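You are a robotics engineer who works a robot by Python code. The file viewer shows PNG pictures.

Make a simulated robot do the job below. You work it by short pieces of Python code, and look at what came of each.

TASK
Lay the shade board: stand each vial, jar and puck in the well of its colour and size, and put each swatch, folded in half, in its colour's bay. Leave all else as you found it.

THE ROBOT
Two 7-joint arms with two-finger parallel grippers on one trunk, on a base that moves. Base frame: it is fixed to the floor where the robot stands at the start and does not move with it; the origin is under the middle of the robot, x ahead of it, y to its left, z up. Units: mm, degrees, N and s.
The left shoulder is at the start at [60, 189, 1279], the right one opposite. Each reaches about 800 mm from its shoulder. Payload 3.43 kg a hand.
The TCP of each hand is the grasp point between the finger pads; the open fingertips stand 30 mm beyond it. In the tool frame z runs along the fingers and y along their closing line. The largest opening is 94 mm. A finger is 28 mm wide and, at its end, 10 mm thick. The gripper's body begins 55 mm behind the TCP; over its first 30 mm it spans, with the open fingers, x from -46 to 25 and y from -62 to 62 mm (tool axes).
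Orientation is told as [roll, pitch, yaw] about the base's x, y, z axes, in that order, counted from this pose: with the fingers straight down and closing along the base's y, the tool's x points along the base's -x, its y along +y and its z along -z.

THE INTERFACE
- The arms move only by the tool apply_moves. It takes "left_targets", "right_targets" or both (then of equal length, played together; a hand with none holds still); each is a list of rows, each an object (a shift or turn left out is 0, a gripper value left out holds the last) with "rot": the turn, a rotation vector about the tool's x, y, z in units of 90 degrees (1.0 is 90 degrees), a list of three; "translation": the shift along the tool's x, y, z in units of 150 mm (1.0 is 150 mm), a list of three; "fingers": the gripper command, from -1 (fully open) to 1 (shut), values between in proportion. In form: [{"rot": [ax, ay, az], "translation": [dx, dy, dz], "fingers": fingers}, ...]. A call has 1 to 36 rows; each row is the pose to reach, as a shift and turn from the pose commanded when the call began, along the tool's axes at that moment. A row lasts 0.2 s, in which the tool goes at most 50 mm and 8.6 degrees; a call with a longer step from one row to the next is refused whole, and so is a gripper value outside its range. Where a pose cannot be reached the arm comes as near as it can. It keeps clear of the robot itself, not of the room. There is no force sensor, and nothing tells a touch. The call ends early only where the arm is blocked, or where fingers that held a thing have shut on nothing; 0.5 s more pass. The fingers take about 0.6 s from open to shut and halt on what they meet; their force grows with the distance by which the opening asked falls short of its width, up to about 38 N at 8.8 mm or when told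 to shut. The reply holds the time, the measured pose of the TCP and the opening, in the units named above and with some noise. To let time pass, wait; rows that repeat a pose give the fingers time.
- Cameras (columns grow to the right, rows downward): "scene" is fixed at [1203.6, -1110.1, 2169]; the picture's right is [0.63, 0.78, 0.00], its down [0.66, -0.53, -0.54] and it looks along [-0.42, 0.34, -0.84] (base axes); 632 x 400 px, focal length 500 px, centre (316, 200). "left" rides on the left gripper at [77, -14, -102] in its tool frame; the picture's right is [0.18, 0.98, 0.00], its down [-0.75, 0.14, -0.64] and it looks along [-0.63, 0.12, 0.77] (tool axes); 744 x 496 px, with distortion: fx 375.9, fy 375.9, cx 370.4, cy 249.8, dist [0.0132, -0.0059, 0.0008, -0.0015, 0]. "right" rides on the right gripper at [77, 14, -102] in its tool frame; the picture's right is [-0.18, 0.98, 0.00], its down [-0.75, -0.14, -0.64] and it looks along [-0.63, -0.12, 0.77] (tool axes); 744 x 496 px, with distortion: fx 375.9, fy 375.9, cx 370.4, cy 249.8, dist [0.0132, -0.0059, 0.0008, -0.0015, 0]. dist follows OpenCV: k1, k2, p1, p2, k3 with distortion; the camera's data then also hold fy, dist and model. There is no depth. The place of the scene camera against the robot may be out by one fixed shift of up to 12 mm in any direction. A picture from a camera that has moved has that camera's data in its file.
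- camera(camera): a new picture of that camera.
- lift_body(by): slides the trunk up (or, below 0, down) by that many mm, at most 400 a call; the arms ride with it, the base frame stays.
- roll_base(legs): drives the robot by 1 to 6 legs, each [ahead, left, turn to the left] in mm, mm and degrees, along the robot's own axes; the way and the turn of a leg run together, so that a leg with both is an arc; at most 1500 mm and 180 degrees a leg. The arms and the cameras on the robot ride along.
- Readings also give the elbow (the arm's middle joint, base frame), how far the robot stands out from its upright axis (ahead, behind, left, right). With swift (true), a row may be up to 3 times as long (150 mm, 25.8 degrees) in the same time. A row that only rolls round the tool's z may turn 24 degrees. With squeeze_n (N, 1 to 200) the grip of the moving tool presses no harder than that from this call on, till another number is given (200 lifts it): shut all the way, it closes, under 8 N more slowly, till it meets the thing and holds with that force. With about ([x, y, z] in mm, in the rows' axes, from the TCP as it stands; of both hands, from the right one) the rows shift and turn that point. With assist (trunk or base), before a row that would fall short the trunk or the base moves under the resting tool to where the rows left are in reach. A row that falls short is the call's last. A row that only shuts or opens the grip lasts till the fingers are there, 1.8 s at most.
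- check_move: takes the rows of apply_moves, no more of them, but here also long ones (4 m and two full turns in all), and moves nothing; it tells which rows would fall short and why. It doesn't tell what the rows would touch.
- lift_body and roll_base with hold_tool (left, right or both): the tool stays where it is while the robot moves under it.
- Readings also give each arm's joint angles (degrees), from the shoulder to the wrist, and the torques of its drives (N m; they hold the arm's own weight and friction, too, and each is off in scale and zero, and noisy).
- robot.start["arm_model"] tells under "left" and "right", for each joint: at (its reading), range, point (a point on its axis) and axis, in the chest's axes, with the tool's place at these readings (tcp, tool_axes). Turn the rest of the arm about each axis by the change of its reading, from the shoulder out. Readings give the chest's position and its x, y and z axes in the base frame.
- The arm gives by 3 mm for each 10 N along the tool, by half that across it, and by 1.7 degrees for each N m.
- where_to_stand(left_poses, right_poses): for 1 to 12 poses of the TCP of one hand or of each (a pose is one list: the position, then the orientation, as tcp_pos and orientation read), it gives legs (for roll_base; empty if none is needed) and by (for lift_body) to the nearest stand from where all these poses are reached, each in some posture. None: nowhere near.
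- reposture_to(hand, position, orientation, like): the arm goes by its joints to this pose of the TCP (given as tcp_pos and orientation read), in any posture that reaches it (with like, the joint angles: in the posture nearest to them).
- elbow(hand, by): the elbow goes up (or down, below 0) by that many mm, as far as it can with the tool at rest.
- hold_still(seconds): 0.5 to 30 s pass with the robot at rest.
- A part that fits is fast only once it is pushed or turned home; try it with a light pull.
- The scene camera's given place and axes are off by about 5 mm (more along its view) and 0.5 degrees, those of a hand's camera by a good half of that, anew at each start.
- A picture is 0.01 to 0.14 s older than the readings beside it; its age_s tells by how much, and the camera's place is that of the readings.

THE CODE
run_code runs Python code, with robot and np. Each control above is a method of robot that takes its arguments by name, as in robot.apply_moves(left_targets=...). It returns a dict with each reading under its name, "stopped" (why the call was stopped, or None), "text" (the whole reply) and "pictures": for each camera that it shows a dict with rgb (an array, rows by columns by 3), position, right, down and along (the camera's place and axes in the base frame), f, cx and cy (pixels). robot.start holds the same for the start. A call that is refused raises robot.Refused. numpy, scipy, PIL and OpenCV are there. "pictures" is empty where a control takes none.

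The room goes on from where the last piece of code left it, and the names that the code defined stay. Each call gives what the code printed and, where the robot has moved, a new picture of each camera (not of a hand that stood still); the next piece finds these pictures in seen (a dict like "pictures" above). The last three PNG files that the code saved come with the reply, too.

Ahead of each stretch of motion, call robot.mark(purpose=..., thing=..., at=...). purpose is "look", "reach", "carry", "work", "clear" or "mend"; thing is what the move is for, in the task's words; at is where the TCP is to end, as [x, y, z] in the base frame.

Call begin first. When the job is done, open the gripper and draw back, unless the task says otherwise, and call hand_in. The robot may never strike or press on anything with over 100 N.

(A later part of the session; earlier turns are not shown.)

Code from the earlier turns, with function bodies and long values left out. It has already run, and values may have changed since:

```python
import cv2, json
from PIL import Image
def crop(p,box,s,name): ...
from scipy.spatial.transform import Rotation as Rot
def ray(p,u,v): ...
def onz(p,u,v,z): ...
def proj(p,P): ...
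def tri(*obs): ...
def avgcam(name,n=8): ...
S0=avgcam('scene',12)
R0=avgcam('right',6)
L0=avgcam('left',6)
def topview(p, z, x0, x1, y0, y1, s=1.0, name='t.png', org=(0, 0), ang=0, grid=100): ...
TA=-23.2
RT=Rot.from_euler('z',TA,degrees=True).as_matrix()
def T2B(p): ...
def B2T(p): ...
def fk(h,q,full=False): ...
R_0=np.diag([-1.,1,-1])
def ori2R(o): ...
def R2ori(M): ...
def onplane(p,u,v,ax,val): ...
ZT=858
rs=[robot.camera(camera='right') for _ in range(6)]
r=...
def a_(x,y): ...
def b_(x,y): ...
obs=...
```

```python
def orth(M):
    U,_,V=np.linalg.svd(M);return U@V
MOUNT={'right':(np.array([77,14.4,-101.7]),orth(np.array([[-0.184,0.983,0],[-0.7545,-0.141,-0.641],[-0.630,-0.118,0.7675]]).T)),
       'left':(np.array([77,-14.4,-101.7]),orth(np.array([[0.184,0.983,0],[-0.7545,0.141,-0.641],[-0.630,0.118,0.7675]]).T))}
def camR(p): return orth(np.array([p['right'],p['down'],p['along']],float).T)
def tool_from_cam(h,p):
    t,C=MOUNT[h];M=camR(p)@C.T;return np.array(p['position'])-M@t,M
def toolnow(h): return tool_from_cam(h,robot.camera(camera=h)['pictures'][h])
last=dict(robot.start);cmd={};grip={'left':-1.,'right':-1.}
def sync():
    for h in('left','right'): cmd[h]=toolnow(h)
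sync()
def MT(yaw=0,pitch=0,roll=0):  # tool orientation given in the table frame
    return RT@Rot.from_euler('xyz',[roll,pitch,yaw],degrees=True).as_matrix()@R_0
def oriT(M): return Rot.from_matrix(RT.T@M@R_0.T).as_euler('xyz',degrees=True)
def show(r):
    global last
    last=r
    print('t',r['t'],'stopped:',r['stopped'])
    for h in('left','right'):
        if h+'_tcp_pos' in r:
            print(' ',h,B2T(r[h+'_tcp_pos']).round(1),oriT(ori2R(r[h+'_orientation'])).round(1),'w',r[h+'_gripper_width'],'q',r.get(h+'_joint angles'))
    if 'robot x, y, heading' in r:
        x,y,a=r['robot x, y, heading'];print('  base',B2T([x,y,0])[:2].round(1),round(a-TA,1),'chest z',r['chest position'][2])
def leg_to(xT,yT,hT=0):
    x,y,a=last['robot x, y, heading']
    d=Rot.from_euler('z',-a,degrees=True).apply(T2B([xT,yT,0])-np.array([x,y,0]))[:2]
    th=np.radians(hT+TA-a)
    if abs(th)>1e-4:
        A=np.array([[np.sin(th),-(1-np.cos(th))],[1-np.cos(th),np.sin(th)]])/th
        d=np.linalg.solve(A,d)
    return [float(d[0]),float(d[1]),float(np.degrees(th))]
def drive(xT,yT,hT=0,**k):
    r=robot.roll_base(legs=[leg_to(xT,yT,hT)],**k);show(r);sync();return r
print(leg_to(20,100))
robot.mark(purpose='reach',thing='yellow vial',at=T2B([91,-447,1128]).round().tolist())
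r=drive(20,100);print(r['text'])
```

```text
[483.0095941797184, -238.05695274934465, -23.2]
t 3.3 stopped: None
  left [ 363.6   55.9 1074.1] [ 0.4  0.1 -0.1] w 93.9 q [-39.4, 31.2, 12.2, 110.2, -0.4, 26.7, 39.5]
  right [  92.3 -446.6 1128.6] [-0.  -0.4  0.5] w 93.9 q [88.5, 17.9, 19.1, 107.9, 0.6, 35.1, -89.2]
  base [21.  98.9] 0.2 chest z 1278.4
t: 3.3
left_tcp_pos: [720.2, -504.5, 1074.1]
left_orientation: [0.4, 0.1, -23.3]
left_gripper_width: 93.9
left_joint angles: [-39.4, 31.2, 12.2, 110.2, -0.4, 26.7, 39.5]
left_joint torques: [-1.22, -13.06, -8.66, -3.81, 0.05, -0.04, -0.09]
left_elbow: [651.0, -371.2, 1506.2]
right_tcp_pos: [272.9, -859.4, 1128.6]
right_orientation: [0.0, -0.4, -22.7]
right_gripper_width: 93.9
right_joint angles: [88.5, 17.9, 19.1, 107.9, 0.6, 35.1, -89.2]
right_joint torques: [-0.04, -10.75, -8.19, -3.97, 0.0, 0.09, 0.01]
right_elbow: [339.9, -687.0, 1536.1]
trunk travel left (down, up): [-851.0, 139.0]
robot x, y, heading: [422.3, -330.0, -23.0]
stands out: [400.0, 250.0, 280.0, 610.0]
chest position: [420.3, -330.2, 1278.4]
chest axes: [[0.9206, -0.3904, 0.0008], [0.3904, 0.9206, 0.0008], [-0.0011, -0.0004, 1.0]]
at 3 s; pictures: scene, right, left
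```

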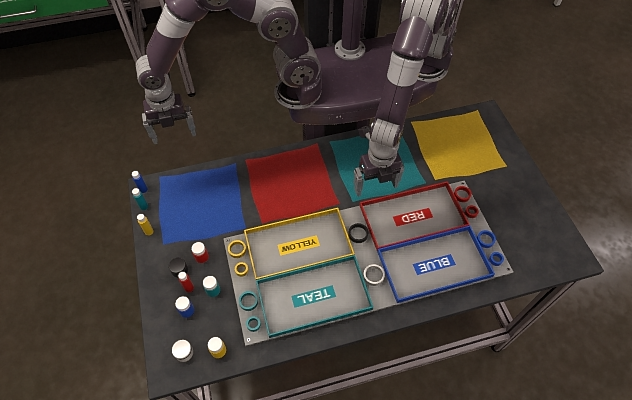

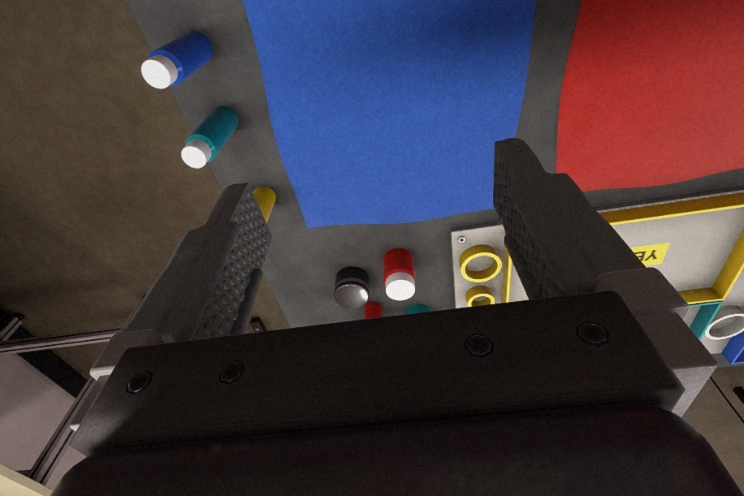

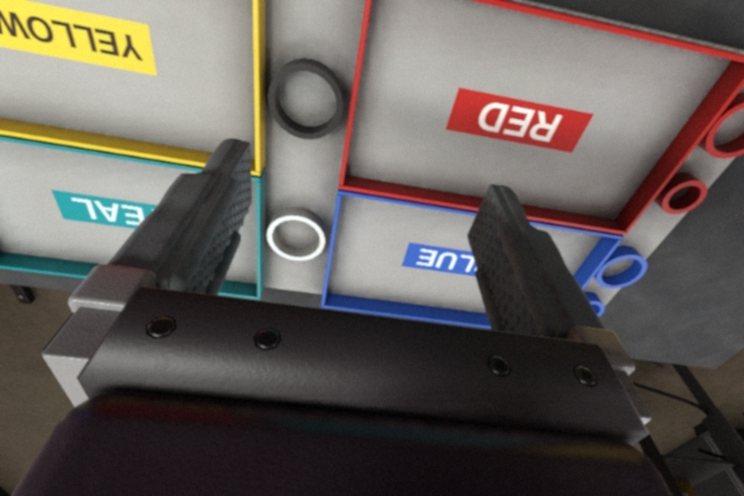

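```python
R1=avgcam('right',6);L1=avgcam('left',6)
crop(R1,(120,10,320,230),5,'a.png');crop(R1,(320,210,520,330),7,'b.png');crop(L1,(230,30,400,290),4,'c.png')
print(tri((R1,158,72),(S0,*a_(143,120))),tri((R1,195.5,155),(S0,*a_(148,362))),tri((R1,399.5,288.5),(S0,*b_(343,115))),tri((R1,351,294),(S0,*b_(155,272))))
print(tri((R1,306,227),(R0,106,333)),tri((R1,306,227),(S0,162.6,243.5)))
print(tri((L1,296,236.5),(S0,373.6,273.6)))
```

```text
(array([ 184.9, -982. ,  953.6]), [4.9, 4.9]) (array([  240.5, -1010.5,   952.6]), [4.6, 4.6]) (array([ 493.2, -964.8,  919.8]), [0.4, 0.4]) (array([  490.1, -1035.4,   894.9]), [1.5, 1.5])
(array([  398.3, -1037.6,   851.4]), [1.6, 1.6]) (array([  388.8, -1031.3,   866.5]), [1.7, 1.7])
(array([ 851.1, -614.1,  875. ]), [4.2, 4.2])
at 3 s; pictures: a.png, b.png, c.png
```

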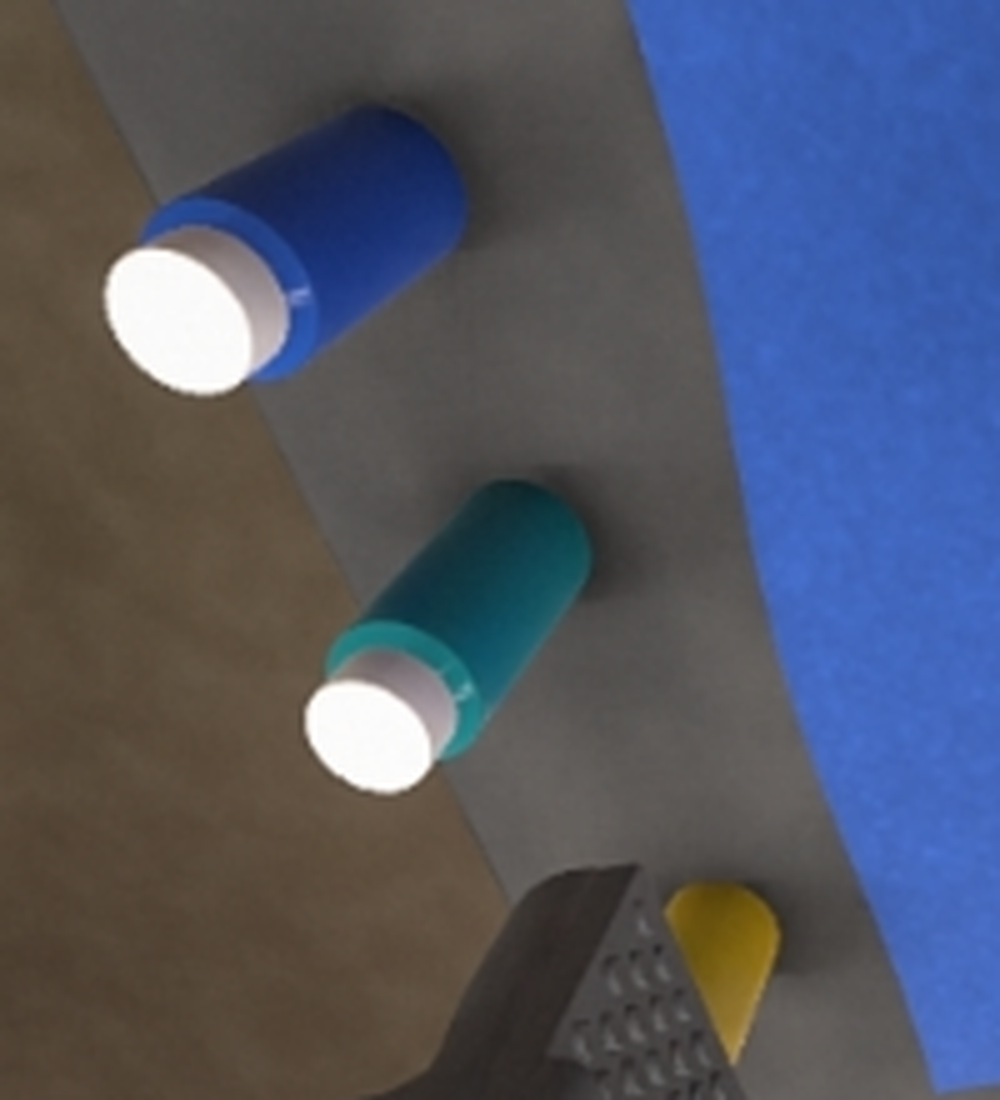

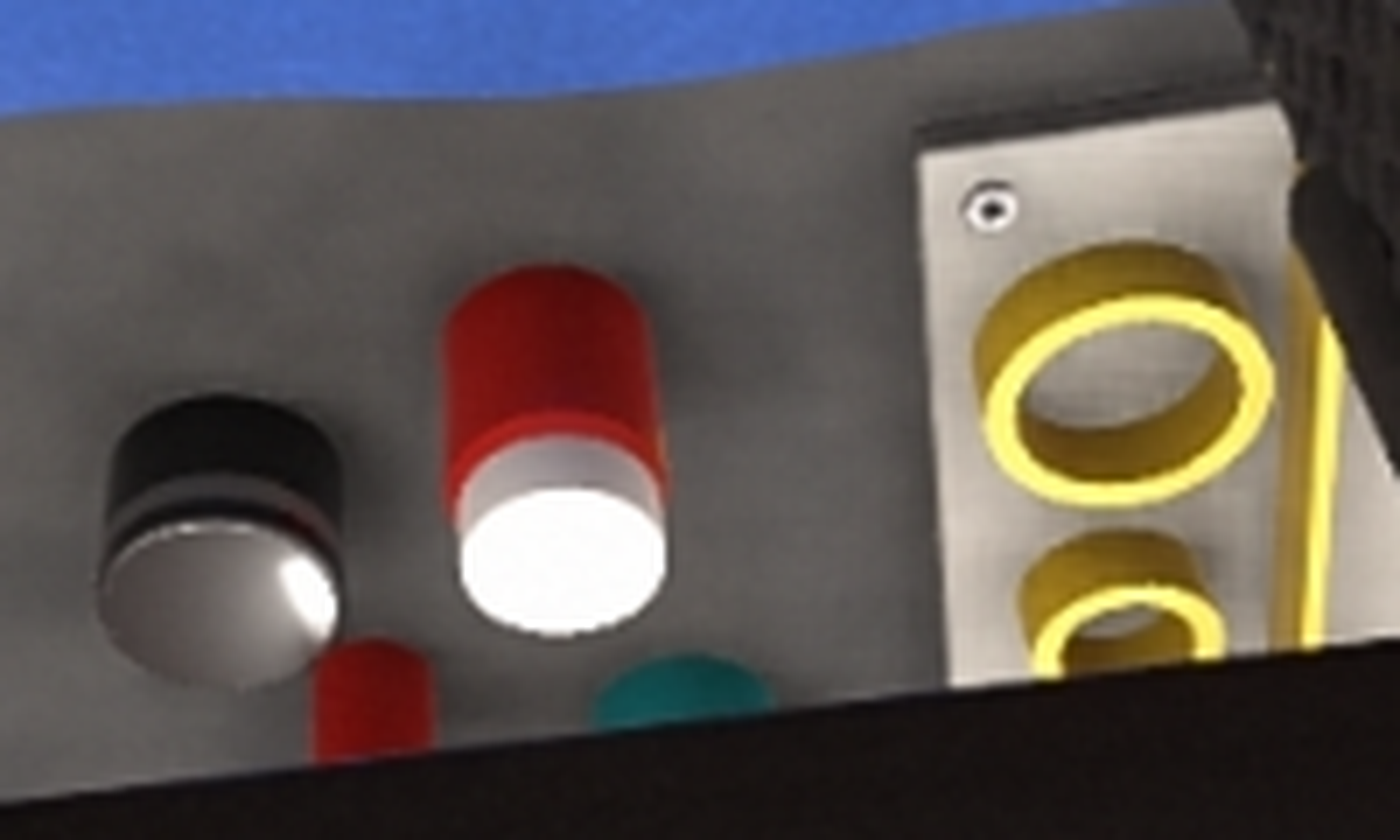

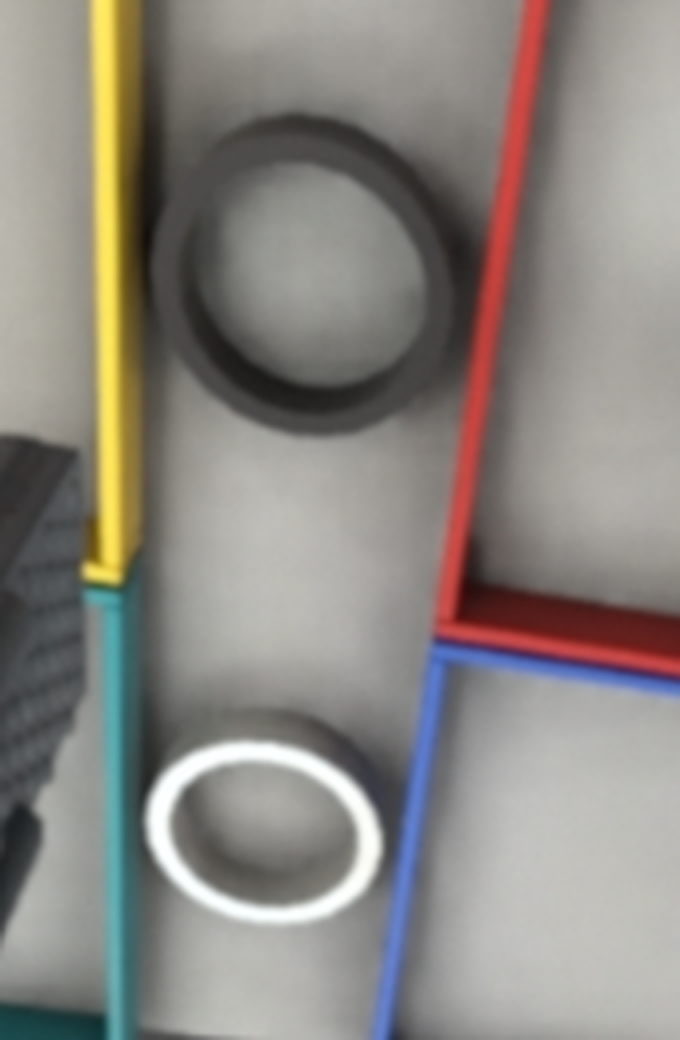

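```python
from scipy.spatial.transform import Slerp
def G(w): return float(np.clip(1-2*w/94,-1,1))
def dense(h,wps,blend=40):
    """wps: (posT, M or None, opening or None). Dense path from the commanded pose, corners rounded."""
    P=[cmd[h][0]];Ms=[cmd[h][1]];g=[grip[h]]
    for w in wps:
        P.append(T2B(w[0]));Ms.append(w[1] if len(w)>1 and w[1] is not None else Ms[-1]);g.append(G(w[2]) if len(w)>2 and w[2] is not None else g[-1])
    P=np.array(P);n=len(P)-1;L=np.linalg.norm(np.diff(P,axis=0),axis=1)
    u=np.linspace(0,n,200*n+1);X=np.stack([np.interp(u,np.arange(n+1),P[:,i]) for i in range(3)],1)
    for k in range(1,n):
        b=blend[k-1] if isinstance(blend,(list,tuple)) else blend
        d=min(b,0.5*L[k-1],0.5*L[k])
        if d<0.5: continue
        u0,u1=k-d/L[k-1],k+d/L[k];A=P[k]+(P[k-1]-P[k])*d/L[k-1];B=P[k]+(P[k+1]-P[k])*d/L[k]
        m=(u>=u0)&(u<=u1);t=np.where(u[m]<k,0.5*(u[m]-u0)/(k-u0),0.5+0.5*(u[m]-k)/(u1-k))[:,None]
        X[m]=(1-t)**2*A+2*t*(1-t)*P[k]+t**2*B
    Rs=Slerp(np.arange(n+1),Rot.from_matrix(np.array(Ms)))(u)
    return X,Rs,np.interp(u,np.arange(n+1),g)
def timing(X,Rs,v,v0,v1,acc=420):
    ds=np.maximum(np.linalg.norm(np.diff(X,axis=0),axis=1),np.degrees((Rs[:-1].inv()*Rs[1:]).magnitude())*5.8)+1e-6
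    s=np.r_[0,np.cumsum(ds)];sm=(s[1:]+s[:-1])/2
    vv=np.minimum(v,np.minimum(np.sqrt(v0**2+2*acc*sm),np.sqrt(v1**2+2*acc*(s[-1]-sm))))
    return np.r_[0,np.cumsum(ds/vv)]
def rows_of(h,X,Rs,g):
    p0,M0=cmd[h]
    return [dict(rot=(Rot.from_matrix(M0.T@R.as_matrix()).as_rotvec(degrees=True)/90).tolist(),translation=(M0.T@(x-p0)/150).tolist(),fingers=float(np.clip(f,-1,1))) for x,R,f in zip(X,Rs,g)]
def go(right=None,left=None,v=235,v0=40,v1=25,blend=40,check=False,pre=0,**kw):
    D={h:dense(h,w,blend) for h,w in(('right',right),('left',left)) if w}
    Ts={h:timing(D[h][0],D[h][1],v,v0,v1) for h in D}
    N=max(1,int(np.ceil(max(t[-1] for t in Ts.values())/0.2)))
    args={};ends={}
    for h,(X,Rs,g) in D.items():
        f=np.interp(np.arange(1,N+1)/N*Ts[h][-1],Ts[h],np.arange(len(X)))
        Xi=np.stack([np.interp(f,np.arange(len(X)),X[:,i]) for i in range(3)],1);i=np.round(f).astype(int)
        args[h+'_targets']=rows_of(h,Xi,Rs[i],g[i]);ends[h]=(X[-1],Rs[-1].as_matrix(),g[-1])
    c=robot.check_move(**args)
    if check: print(N,'rows',c['text']);return c
    if 'short' in c['text'] and not kw.pop('force',False) and not OKTXT(c): print('NOT RUN',N,c['text']);raise SystemError('unreachable')
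    r=robot.apply_moves(**args,**kw)
    for h,(x,M,g) in ends.items(): cmd[h]=(x,M);grip[h]=float(g)
    show(r)
    if r['stopped']: print(r['text']);sync()
    return r
OKTXT=lambda c:False
c=go(right=[((208,-598,1005),MT(0),60)],left=[((440,330,1090),MT(15)),((380,560,1100),MT(30)),((220,660,1110),MT(40))],blend=120,check=True)
print({k:v for k,v in c.items() if k not in('text','pictures')})
```

```text
17 rows every row is in reach
{'stopped': None, 'every row is in reach': ''}
at 3 s; pictures: scene
```

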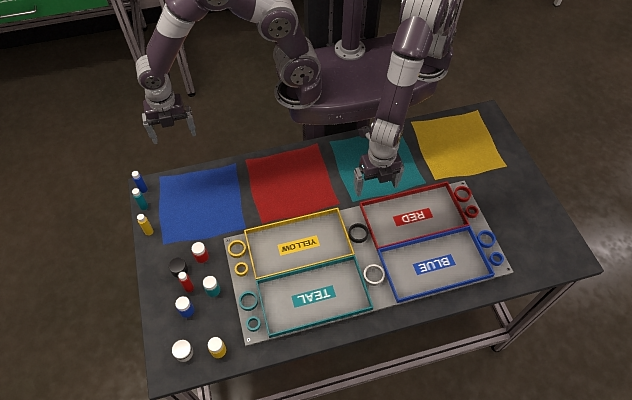

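```python
robot.mark(purpose='reach',thing='yellow vial',at=T2B([208,-598,1005]).round().tolist())
r=go(right=[((208,-598,1005),MT(0),60)],left=[((440,330,1090),MT(15)),((380,560,1100),MT(30)),((220,660,1110),MT(40))],blend=120)
R2=avgcam('right',6);L2=avgcam('left',4)
for h in cmd:
    p,M=toolnow(h);print(h,(B2T(p)-B2T(cmd[h][0])).round(2),oriT(M).round(2))
crop(R2,(220,100,520,340),5,'a.png')
```

```text
t 7.7 stopped: None
  left [ 220.3  660.8 1110.3] [ 0.1  0.2 39.9] w 93.9 q [69.1, 29.8, 11.7, 102.0, -0.3, 36.6, -29.2]
  right [ 209.5 -597.3 1006.3] [ 0.2 -0.1  0. ] w 59.7 q [76.1, 62.2, 9.1, 61.7, 0.2, 47.2, -76.0]
  base [20.9 98.9] 0.2 chest z 1278.4
left [ 0.49 -0.22 -0.28] [ 0.23  0.18 39.77]
right [0.96 0.22 0.6 ] [ 0.16 -0.03 -0.11]
at 8 s; pictures: scene, right, left, a.png
```

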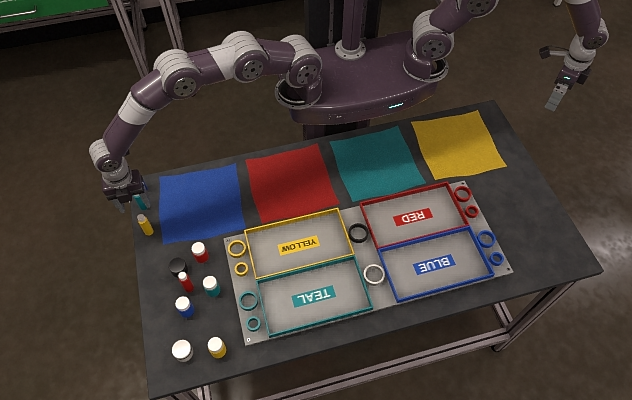

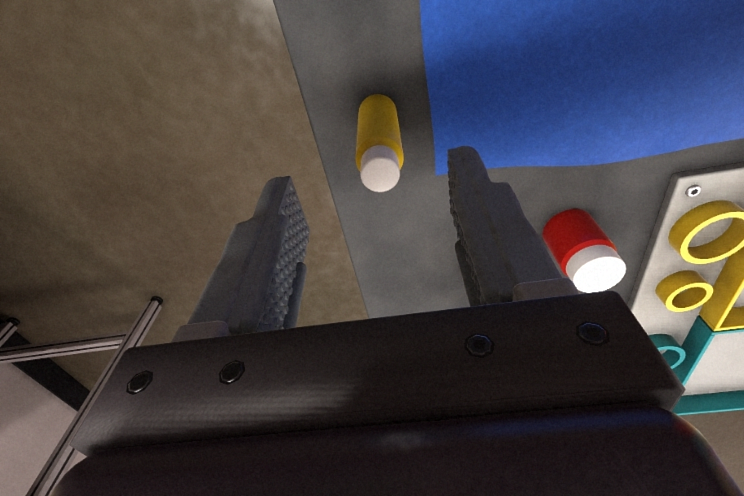

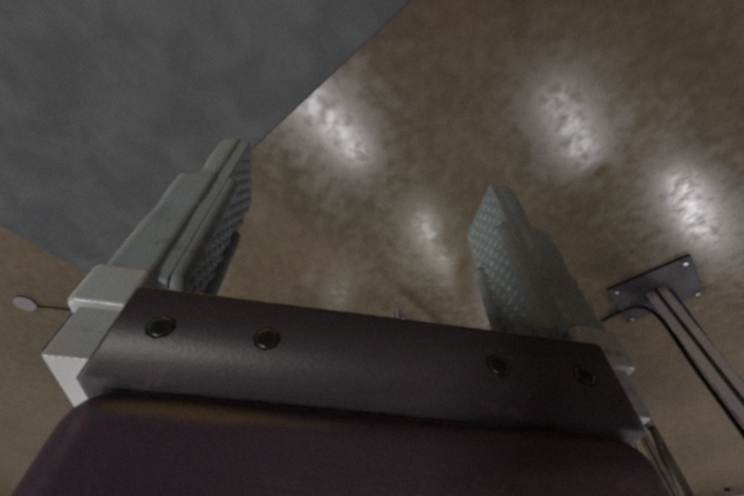

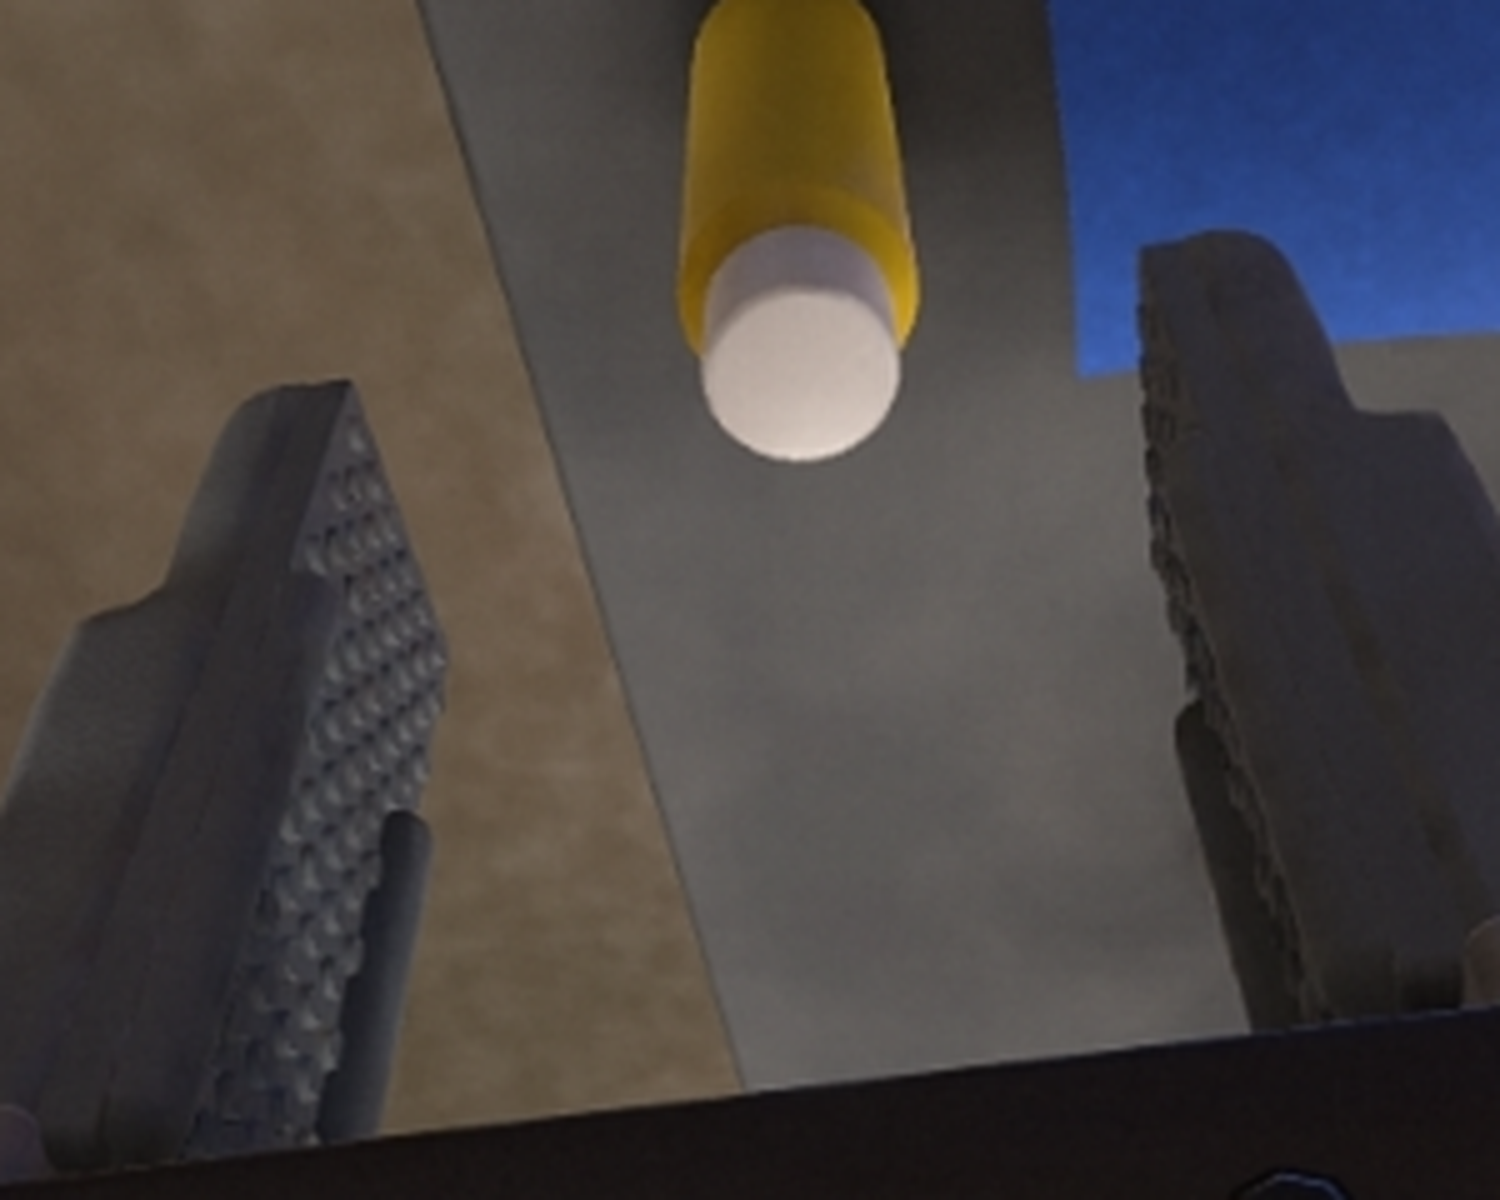

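```python
from scipy.optimize import least_squares
from scipy.ndimage import map_coordinates,gaussian_filter
def toolcam(h,p):
    t,C=MOUNT[h];q=dict(p);q.update(position=t,right=C[:,0],down=C[:,1],along=C[:,2]);return q
TC=toolcam('right',R2)
def res(x):
    e=[]
    for w,s,uv in[(59.7,-1,(289.5,175.7)),(59.7,1,(447.7,148.9)),(93.9,-1,(247,183)),(93.9,1,(494.5,141.5))]:
        e+=list(proj(TC,[x[0],x[1]+s*w/2,x[2]])-uv)
    for w,s,uv in[(59.7,-1,(309,232)),(93.9,-1,(271,236)),(93.9,1,(493.5,206))]:
        e+=list(proj(TC,[x[3],x[1]+s*w/2,x[2]])-uv)
    return e
s=least_squares(res,[14,0,30,-14]);print(s.x.round(2),np.round(s.fun,1))
def camT(p):
    q=dict(p);C=RT.T@camR(p);q.update(position=B2T(p['position']),right=C[:,0],down=C[:,1],along=C[:,2]);return q
BODY={'right':np.array([(0,496),(0,470),(60,440),(85,365),(105,328),(160,322),(330,318),(595,287),(600,263),(660,262),(724,360),(744,496)]),
      'left':np.array([(0,496),(40,352),(65,295),(92,260),(155,265),(160,284),(560,330),(565,322),(615,325),(645,375),(680,496)])}
def gmask(h,p,w):
    m=np.zeros(p['rgb'].shape[:2],np.uint8);cv2.fillPoly(m,[BODY[h].astype(np.int32)],1);tc=toolcam(h,p)
    for s in(-1,1):
        for z0,z1,t in((0,32,11),(-45,10,21),(-56,-44,26)):
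            pts=np.array([[x,s*y,z] for x in(-16,16) for y in(w/2-1.5,w/2+t) for z in(z0,z1)])
            cv2.fillConvexPoly(m,cv2.convexHull(proj(tc,pts).astype(np.int32)),1)
    return cv2.dilate(m,np.ones((5,5),np.uint8))
def view(p,h='right',w=None):
    q=camT(p);q['f32']=gaussian_filter(p['rgb'].astype(float),(0.6,0.6,0))
    q['mask']=gmask(h,p,w if w is not None else last[h+'_gripper_width']) if h else np.zeros(p['rgb'].shape[:2],np.uint8)
    return q
# solids: list of (x,y,z0,z1,ri,ro)
def hidden(P,o,solids):
    d=o-P;d/=np.linalg.norm(d,axis=1)[:,None];t=np.arange(1.2,150,0.6)
    Q=P[:,None]+d[:,None]*t[None,:,None];hid=np.zeros(len(P),bool)
    for x,y,z0,z1,ri,ro in solids:
        r=np.hypot(Q[...,0]-x,Q[...,1]-y);hid|=((r<ro-0.1)&(r>ri+0.1)&(Q[...,2]>z0+0.05)&(Q[...,2]<z1-0.05)).any(1)
    return hid
def curves(solids,o,n=72):
    a=np.arange(n)*2*np.pi/n;P=[];Tn=[]
    for x,y,z0,z1,ri,ro in solids:
        for r in([ro] if ri<0 else [ro,ri]):
            for z in(z0,z1):
                P.append(np.stack([x+r*np.cos(a),y+r*np.sin(a),np.full(n,z)],1));Tn.append(np.stack([-np.sin(a),np.cos(a),0*a],1))
        b=np.arctan2(o[1]-y,o[0]-x);c=np.arccos(min(1,ro/np.hypot(o[1]-y,o[0]-x)));f=np.linspace(.1,.9,14)
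        for s in(-1,1):
            P.append(np.stack([x+ro*np.cos(b+s*c)+0*f,y+ro*np.sin(b+s*c)+0*f,z0+f*(z1-z0)],1));Tn.append(np.tile([0,0,1.],(14,1)))
    return np.vstack(P),np.vstack(Tn)
def edges(V,solids,k,others=(),thr=5):
    P,Tn=curves(solids,V['position']);uv=proj(V,P);t=proj(V,P+0.05*Tn)-uv;t/=np.linalg.norm(t,axis=1)[:,None]+1e-12;nr=np.stack([-t[:,1],t[:,0]],1)
    H,W=V['mask'].shape;ok=(uv[:,0]>3)&(uv[:,0]<W-4)&(uv[:,1]>3)&(uv[:,1]<H-4)
    ok&=V['mask'][np.clip(uv[:,1],0,H-1).astype(int),np.clip(uv[:,0],0,W-1).astype(int)]==0
    ok&=~hidden(P,V['position'],list(solids)+list(others))
    s=np.arange(-k-.5,k+.51,.25);g=0
    for c in range(3):
        I=sum(map_coordinates(V['f32'][...,c],[uv[:,1,None]+s*nr[:,1,None]+j*t[:,1,None],uv[:,0,None]+s*nr[:,0,None]+j*t[:,0,None]],order=1,mode='nearest') for j in(-1,0,1))/3
        g=g+(I[:,4:]-I[:,:-4])**2
    g=np.sqrt(g);s=s[2:-2];i=np.argmax(g*np.exp(-.5*(s/(1.3*k))**2),1);gm=g[np.arange(len(g)),i]
    wgt=np.where((np.abs(s[None]-s[i][:,None])<1.1)&(g>0.6*gm[:,None]),g-0.6*gm[:,None],0);off=(wgt*s).sum(1)/(wgt.sum(1)+1e-9)
    ok&=(gm>thr)&(i>0)&(i<len(s)-1)
    return ok,uv+nr*off[:,None],nr,np.minimum(gm/15,1)
def fit(Vs,model,x0,ks=(6,4,2.5,1.5),others=(),prior=None,name=None):
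    """model(x,i) -> solids in view i"""
    x=np.array(x0,float)
    for k in ks:
        E=[edges(V,model(x,i),k,others) for i,V in enumerate(Vs)]
        def res(x):
            out=[]
            for i,(V,(ok,tg,nr,w)) in enumerate(zip(Vs,E)):
                P,_=curves(model(x,i),V['position']);out.append((((proj(V,P)-tg)*nr).sum(1)*w)[ok])
            if prior is not None: out.append(np.asarray(prior(x),float))
            return np.concatenate(out)
        s=least_squares(res,x,loss='cauchy',f_scale=max(0.4,k/4));x=s.x
    if name: Image.fromarray(np.hstack([overlay(V,model(x,i),others) for i,V in enumerate(Vs)])).save(name)
    return x,len(s.fun),round(float(np.median(np.abs(s.fun))),2)
def overlay(V,solids,others=(),size=520,pad=14,allpts=False):
    P,_=curves(solids,V['position']);uv=proj(V,P);vis=~hidden(P,V['position'],list(solids)+list(others))
    c=(uv.min(0)+uv.max(0))/2;hw=(uv.max(0)-uv.min(0)).max()/2+pad;s=size/2/hw
    A=np.array([[s,0,size/2-s*c[0]],[0,s,size/2-s*c[1]]]);im=cv2.warpAffine(V['rgb'],A,(size,size),flags=cv2.INTER_CUBIC)
    for q in (uv if allpts else uv[vis])@A[:,:2].T+A[:,2]: cv2.circle(im,(int(round(q[0])),int(round(q[1]))),1,(0,255,0),-1)
    return im
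def bottle(x,y,z,rb,hb,rc,H): return [(x,y,z,z+hb,-1,rb),(x,y,z+hb,z+H,-1,rc)]
def ring(x,y,z,ri,ro,h): return [(x,y,z-h,z,ri,ro)]   # z: the rim
V1=view(R1,w=93.9);V2=view(R2,w=59.7);V0=view(R0,w=93.9)
print('blue corner',tri((V1,306,227),(V2,435.4,175.2)),tri((V0,106,333),(V2,435.4,175.2)))
print('screw',tri((V1,320+992/7-.5,210+208/7-.5),(V2,694,191)))
print('red jar top',tri((V1,320+563/7-.5,210+560/7-.5),(V2,598.5,273.5)))
print('yvial top',tri((V0,31.5,358),(V2,220+802/5-.5,100+374/5-.5)))
```

```text
[ 13.46   0.9   26.49 -13.71] [-0.2  0.4 -0.9  0.3 -0.2  0.3  0.5 -0.6  0.7 -0.   0.5  1.8 -0.2 -1.9]
blue corner (array([ 275.2, -560.8,  855.5]), [0.9, 0.9]) (array([ 279., -560.,  851.]), [0.2, 0.2])
screw (array([ 320. , -373.8,  865. ]), [0.0, 0.0])
red jar top (array([ 346.1, -456.6,  911.3]), [0.6, 0.6])
yvial top (array([ 223. , -595.3,  938.7]), [0.2, 0.2])
at 8 s; pictures: none, as the robot has not moved
```

```python
xj,n,e=fit([V1,V2],lambda x,i:bottle(*x),[346,-456.6,855,20,47,17,56],name='a.png');print('red jar',xj.round(2),n,e)
p=onz(V2,380,174,855+87);print(p)
xv,n,e=fit([V1,V2],lambda x,i:bottle(*x),[p[0],p[1],855,12,76,8.5,87],name='b.png');print('y vial',xv.round(2),n,e)
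pj=tri((V1,320+1130/7-.5,210+402/7-.5),(V2,717,238))[0];pv=tri((V1,320+1130/7-.5,210+655/7-.5),(V2,689,296.5))[0];print(pj,pv)
xw,n,e=fit([V1,V2],lambda x,i:ring(x[0],x[1],x[2],x[3],x[4],x[5])+ring(x[6],x[7],x[2],x[8],x[9],x[10]),[pj[0],pj[1],pj[2],22,27,16,pv[0],pv[1],14,19,16],name='c.png',ks=(3,3,2,1.5));print('wells',xw.round(2),n,e)
```

```text
red jar [ 346.42 -456.59  854.18   18.77   45.44   17.96   58.11] 336 0.18
[ 220.95117178 -595.09167661  942.        ]
y vial [ 222.8  -595.43  855.05   12.81   70.36    9.68   84.34] 266 0.22
[ 359.2 -352.3  877.8] [ 425.3 -352.3  879.7]
Traceback (most recent call last):
  File "code14", line 6, in <module>
    xw,n,e=fit([V1,V2],lambda x,i:ring(x[0],x[1],x[2],x[3],x[4],x[5])+ring(x[6],x[7],x[2],x[8],x[9],x[10]),[pj[0],pj[1],pj[2],22,27,16,pv[0],pv[1],14,19,16],name='c.png',ks=(3,3,2,1.5));print('wells',xw.round(2),n,e)
           ~~~^^^^^^^^^^^^^^^^^^^^^^^^^^^^^^^^^^^^^^^^^^^^^^^^^^^^^^^^^^^^^^^^^^^^^^^^^^^^^^^^^^^^^^^^^^^^^^^^^^^^^^^^^^^^^^^^^^^^^^^^^^^^^^^^^^^^^^^^^^^^^^^^^^^^^^^^^^^^^^^^^^^^^^^^^^^
  File "code13", line 71, in fit
    s=least_squares(res,x,loss='cauchy',f_scale=max(0.4,k/4));x=s.x
  File "code13", line 68, in res
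    P,_=curves(model(x,i),V['position']);out.append((((proj(V,P)-tg)*nr).sum(1)*w)[ok])
                                                       ~~~~~~~~~^~~
ValueError: operands could not be broadcast together with shapes (344,2) (632,2)
at 8 s; pictures: a.png, b.png
```

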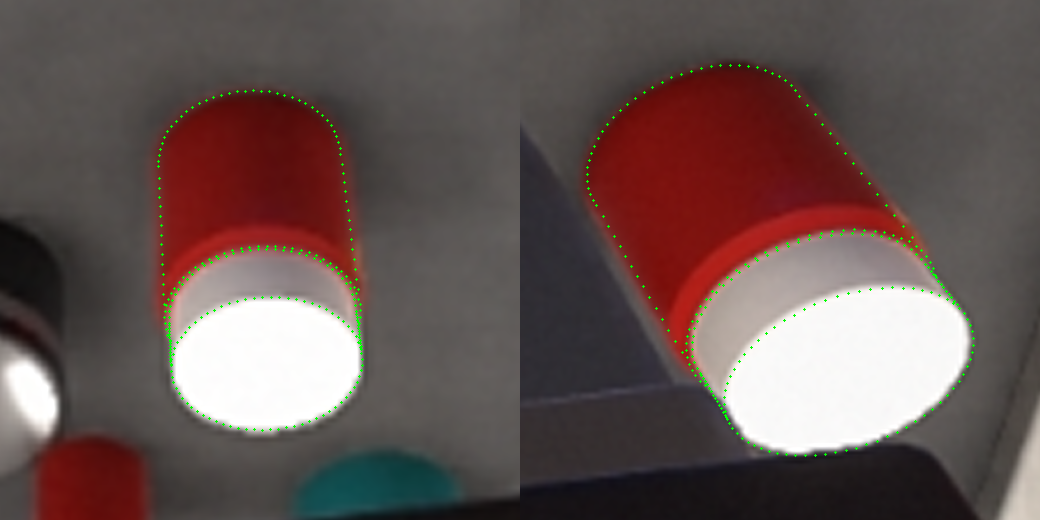

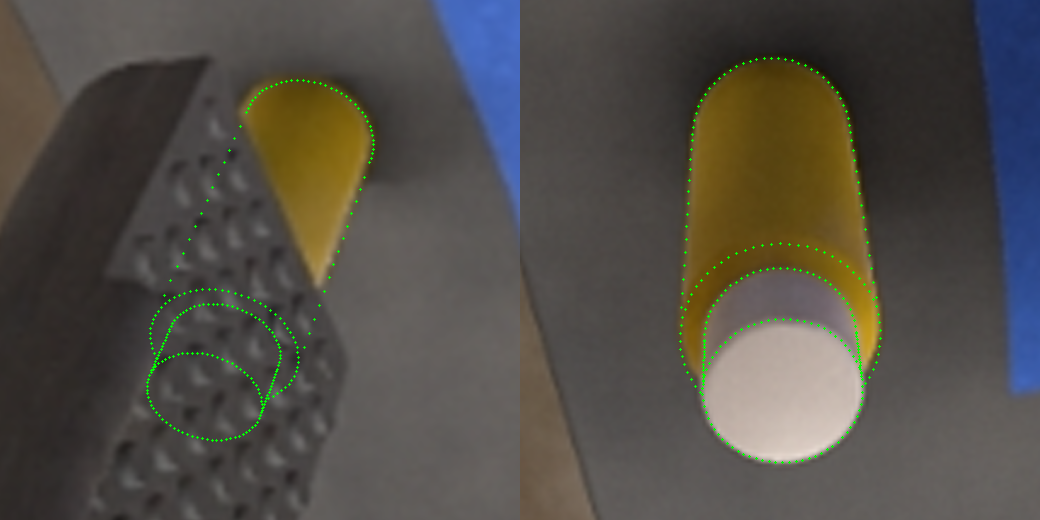

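```python
def ring(x,y,z,ri,ro,h): return [(x,y,z-h,z,abs(ri),ro)]
xw,n,e=fit([V1,V2],lambda x,i:ring(*x),[pj[0],pj[1],pj[2],22,27,14],name='a.png',ks=(2,2,1.5,1.5));print('jar well',xw.round(2),n,e)
xw2,n,e=fit([V1,V2],lambda x,i:ring(x[0],x[1],xw[2],*x[2:]),[pv[0]+3,pv[1],14.5,19.5,16],name='b.png',ks=(2,2,1.5,1.5),others=ring(*xw));print('vial well',xw2.round(2),n,e)
xj,n,e=fit([V1,V2],lambda x,i:bottle(*x),[346.4,-456.6,855,20.3,44,18,57],name='c.png',ks=(1.5,1.5,1.5));print('red jar',xj.round(2),n,e)
```

```text
jar well [ 359.08 -352.75  878.56   20.3    25.51   15.67] 414 0.15
vial well [ 426.51 -352.12   13.59   18.66   15.88] 207 0.21
red jar [ 346.38 -456.58  854.33   18.84   45.39   17.96   58.01] 333 0.19
at 8 s; pictures: a.png, b.png, c.png
```

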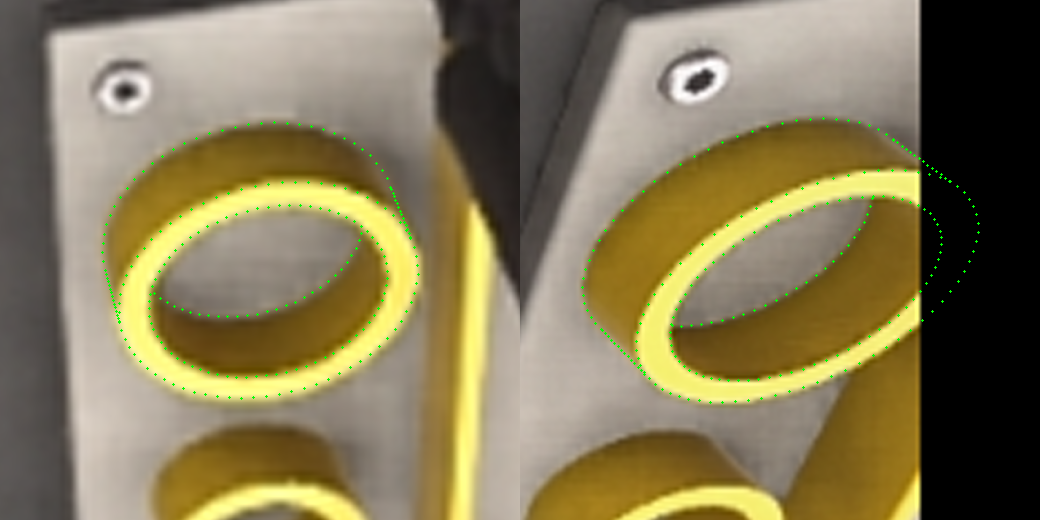

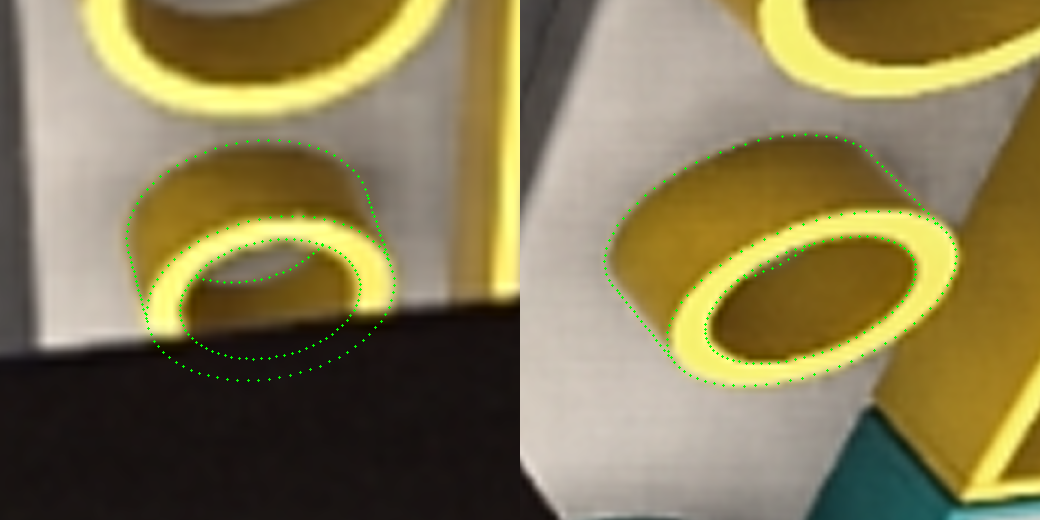

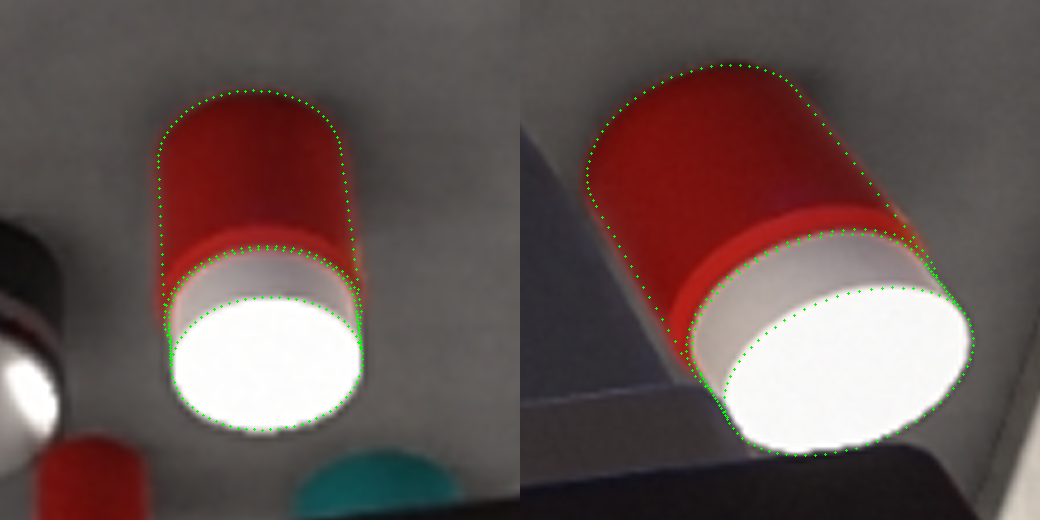

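```python
ZT=855;ZB=862.8
def height(V,bot,top,z0):
    B=onz(V,*bot,z0);zs=np.arange(z0,z0+100,.2);d=[np.linalg.norm(onz(V,*top,z)[:2]-B[:2]) for z in zs];return B.round(1),zs[np.argmin(d)]-z0,min(d)
crop(R2,(660,290,744,360),10,'a.png')
print(height(V2,(698.5,316),(714,331),ZB))
VL1=view(L1,'left',93.9)
print(height(VL1,(345,176.5),(341,187),ZB))
VIAL=(12.9,70.3,9.7,84.3)
```

```text
(array([ 477.6, -316.8,  862.8]), np.float64(19.40000000000441), np.float64(1.5994834070865023))
(array([459.6,  50.2, 862.8]), np.float64(19.600000000004457), np.float64(2.695944612647816))
at 8 s; pictures: a.png
```

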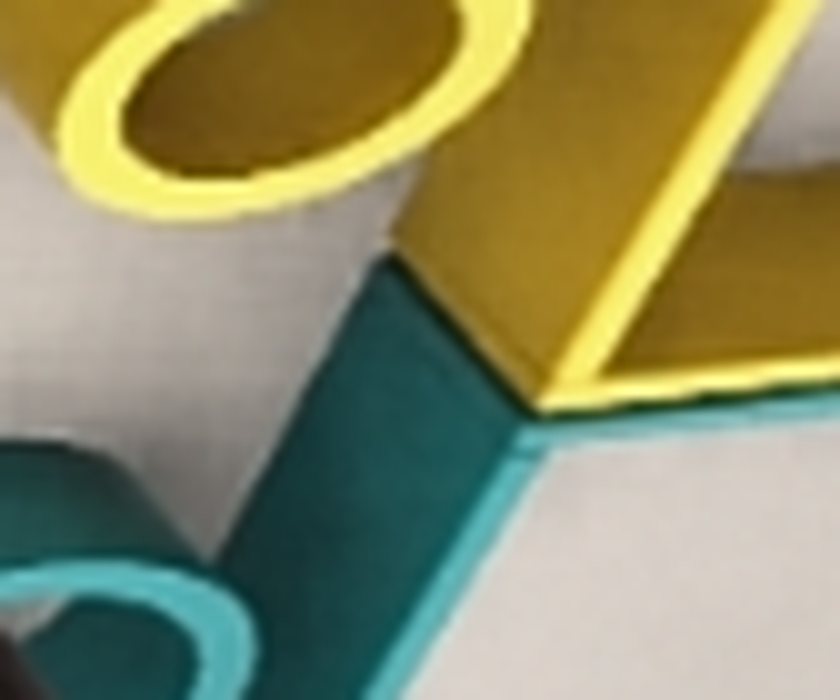

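```python
def err(h='right'):
    p,M=toolnow(h);return B2T(p)-B2T(cmd[h][0])
e=err();tgt=np.array([222.8,-595.4-0.9,919])-e*[1,1,0]
robot.mark(purpose='reach',thing='yellow vial',at=T2B(tgt).round().tolist())
r=go(right=[((tgt[0],tgt[1],980),None,54),(tgt,None,46)],blend=15,v=150)
def snap(h='right',n=5): 
    p=avgcam(h,n);V=view(p,h);t,M=tool_from_cam(h,p);V['tcp']=B2T(t);V['M']=RT.T@M;return V
V3=snap();print(V3['tcp'],err())
x,n,e=fit([V3],lambda x,i:bottle(*x,*VIAL),[222.8,-595.4,855],name='a.png');print(x.round(2),n,e)
x,n,e=fit([V2,V3],lambda x,i:bottle(*x),[222.8,-595.4,855,*VIAL],name='b.png');print(x.round(2),n,e)
```

```text
t 9.2 stopped: None
  left [ 220.3  661.3 1110.3] [ 0.1  0.2 39.9] w 93.9 q [69.1, 29.9, 11.7, 101.9, -0.3, 36.6, -29.3]
  right [ 223.7 -595.8  920.2] [ 0.  -0.2 -0.1] w 46.4 q [74.6, 75.3, 9.1, 52.6, 0.3, 43.0, -74.5]
  base [20.9 98.9] 0.2 chest z 1278.4
[ 223.13249361 -596.28309943  919.6838357 ] [1.28954388 0.23610225 0.6838357 ]
[ 221.99 -595.26  854.02] 192 0.28
[ 225.22 -595.8   846.28   13.28   74.25   10.04   88.53] 427 0.27
at 9 s; pictures: scene, right, a.png, b.png
```

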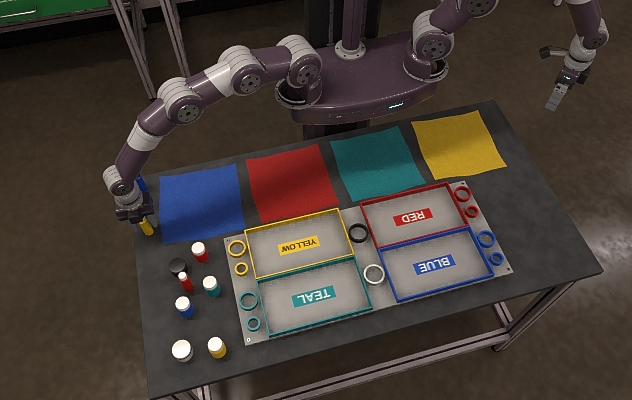

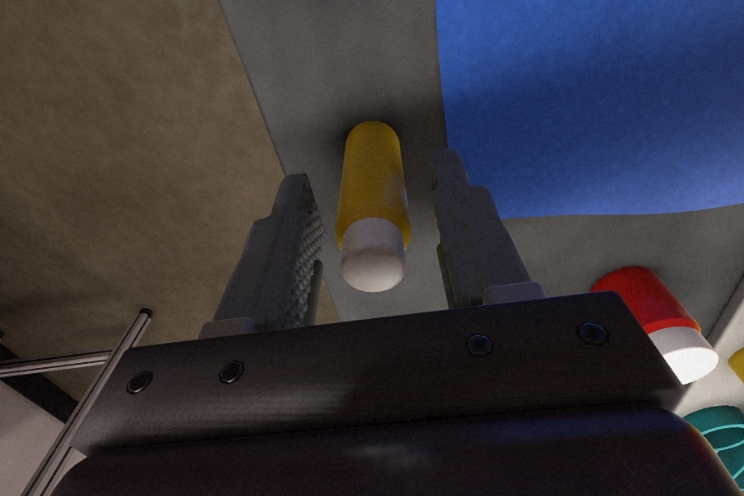

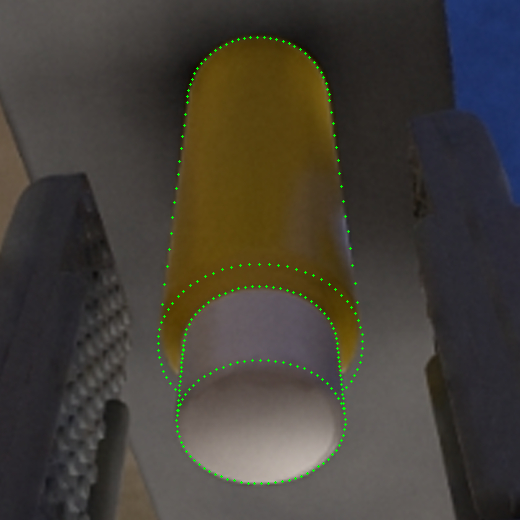

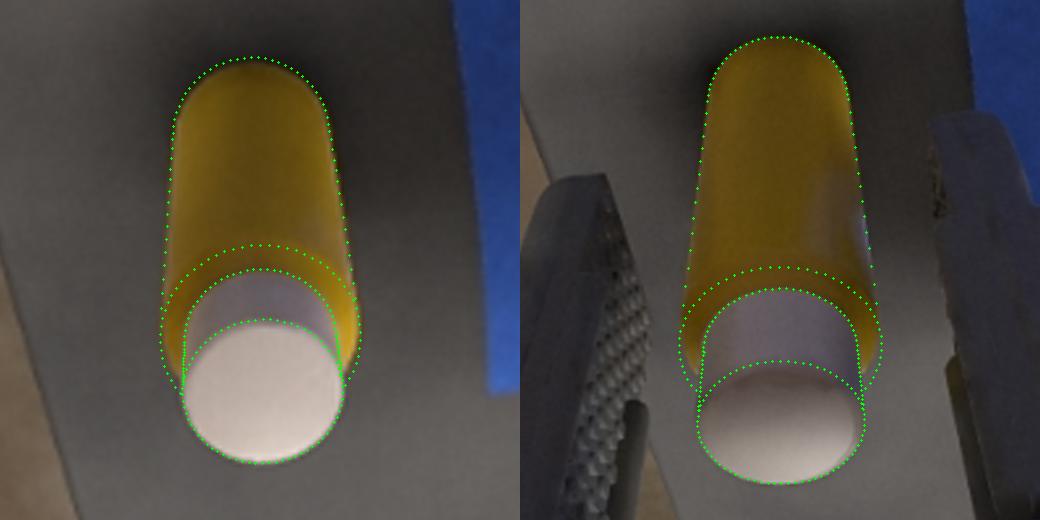

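```python
_edges=edges
SEL=[None]
def edges(V,solids,k,others=(),thr=5):
    ok,tg,nr,w=_edges(V,solids,k,others,thr)
    if SEL[0] is not None: ok=ok&SEL[0](curves(solids,V['position'])[0])
    return ok,tg,nr,w
def fitsel(sel,*a,**k):
    SEL[0]=sel
    try: return fit(*a,**k)
    finally: SEL[0]=None
def fingers(h,w,n=1,**kw):
    hs=[h] if isinstance(h,str) else h
    r=robot.apply_moves(**{k+'_targets':[dict(fingers=G(w))]*n for k in hs},**kw)
    for k in hs: grip[k]=G(w)
    show(r);return r
def foot(V,dims,xy,z,name=None,zone=28):
    x,n,e=fitsel(lambda P:P[:,2]<z+zone,[V],lambda x,i:bottle(x[0],x[1],z,*dims),xy,ks=(5,3,2,1.5),name=name)
    return np.r_[x,z],n,e
r=fingers('right',0,squeeze_n=15)
V4=snap();x,n,e=fit([V4],lambda x,i:bottle(*x,*VIAL),[222,-595.3,854]);print(x.round(2),n,e)
f,n,e=foot(V4,VIAL,x[:2],854.5,'a.png');inhand=V4['M'].T@(f-V4['tcp']);print(f,n,e,'in hand',inhand)
```

```text
t 10.6 stopped: None
  left [ 220.3  661.1 1110.4] [ 0.2  0.2 39.9] w 93.9 q [69.1, 29.9, 11.7, 101.9, -0.3, 36.6, -29.3]
  right [ 223.6 -595.7  919.5] [ 0.2 -0.1  0. ] w 25.5 q [74.6, 75.6, 9.0, 52.3, 0.2, 43.3, -74.5]
  base [20.9 98.9] 0.2 chest z 1278.3
[ 221.45 -595.26  854.15] 89 0.29
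[ 221.23083986 -595.1439585   854.5       ] 37 0.12 in hand [ 1.60670393  0.79917258 64.29920553]
at 11 s; pictures: scene, right, a.png
```

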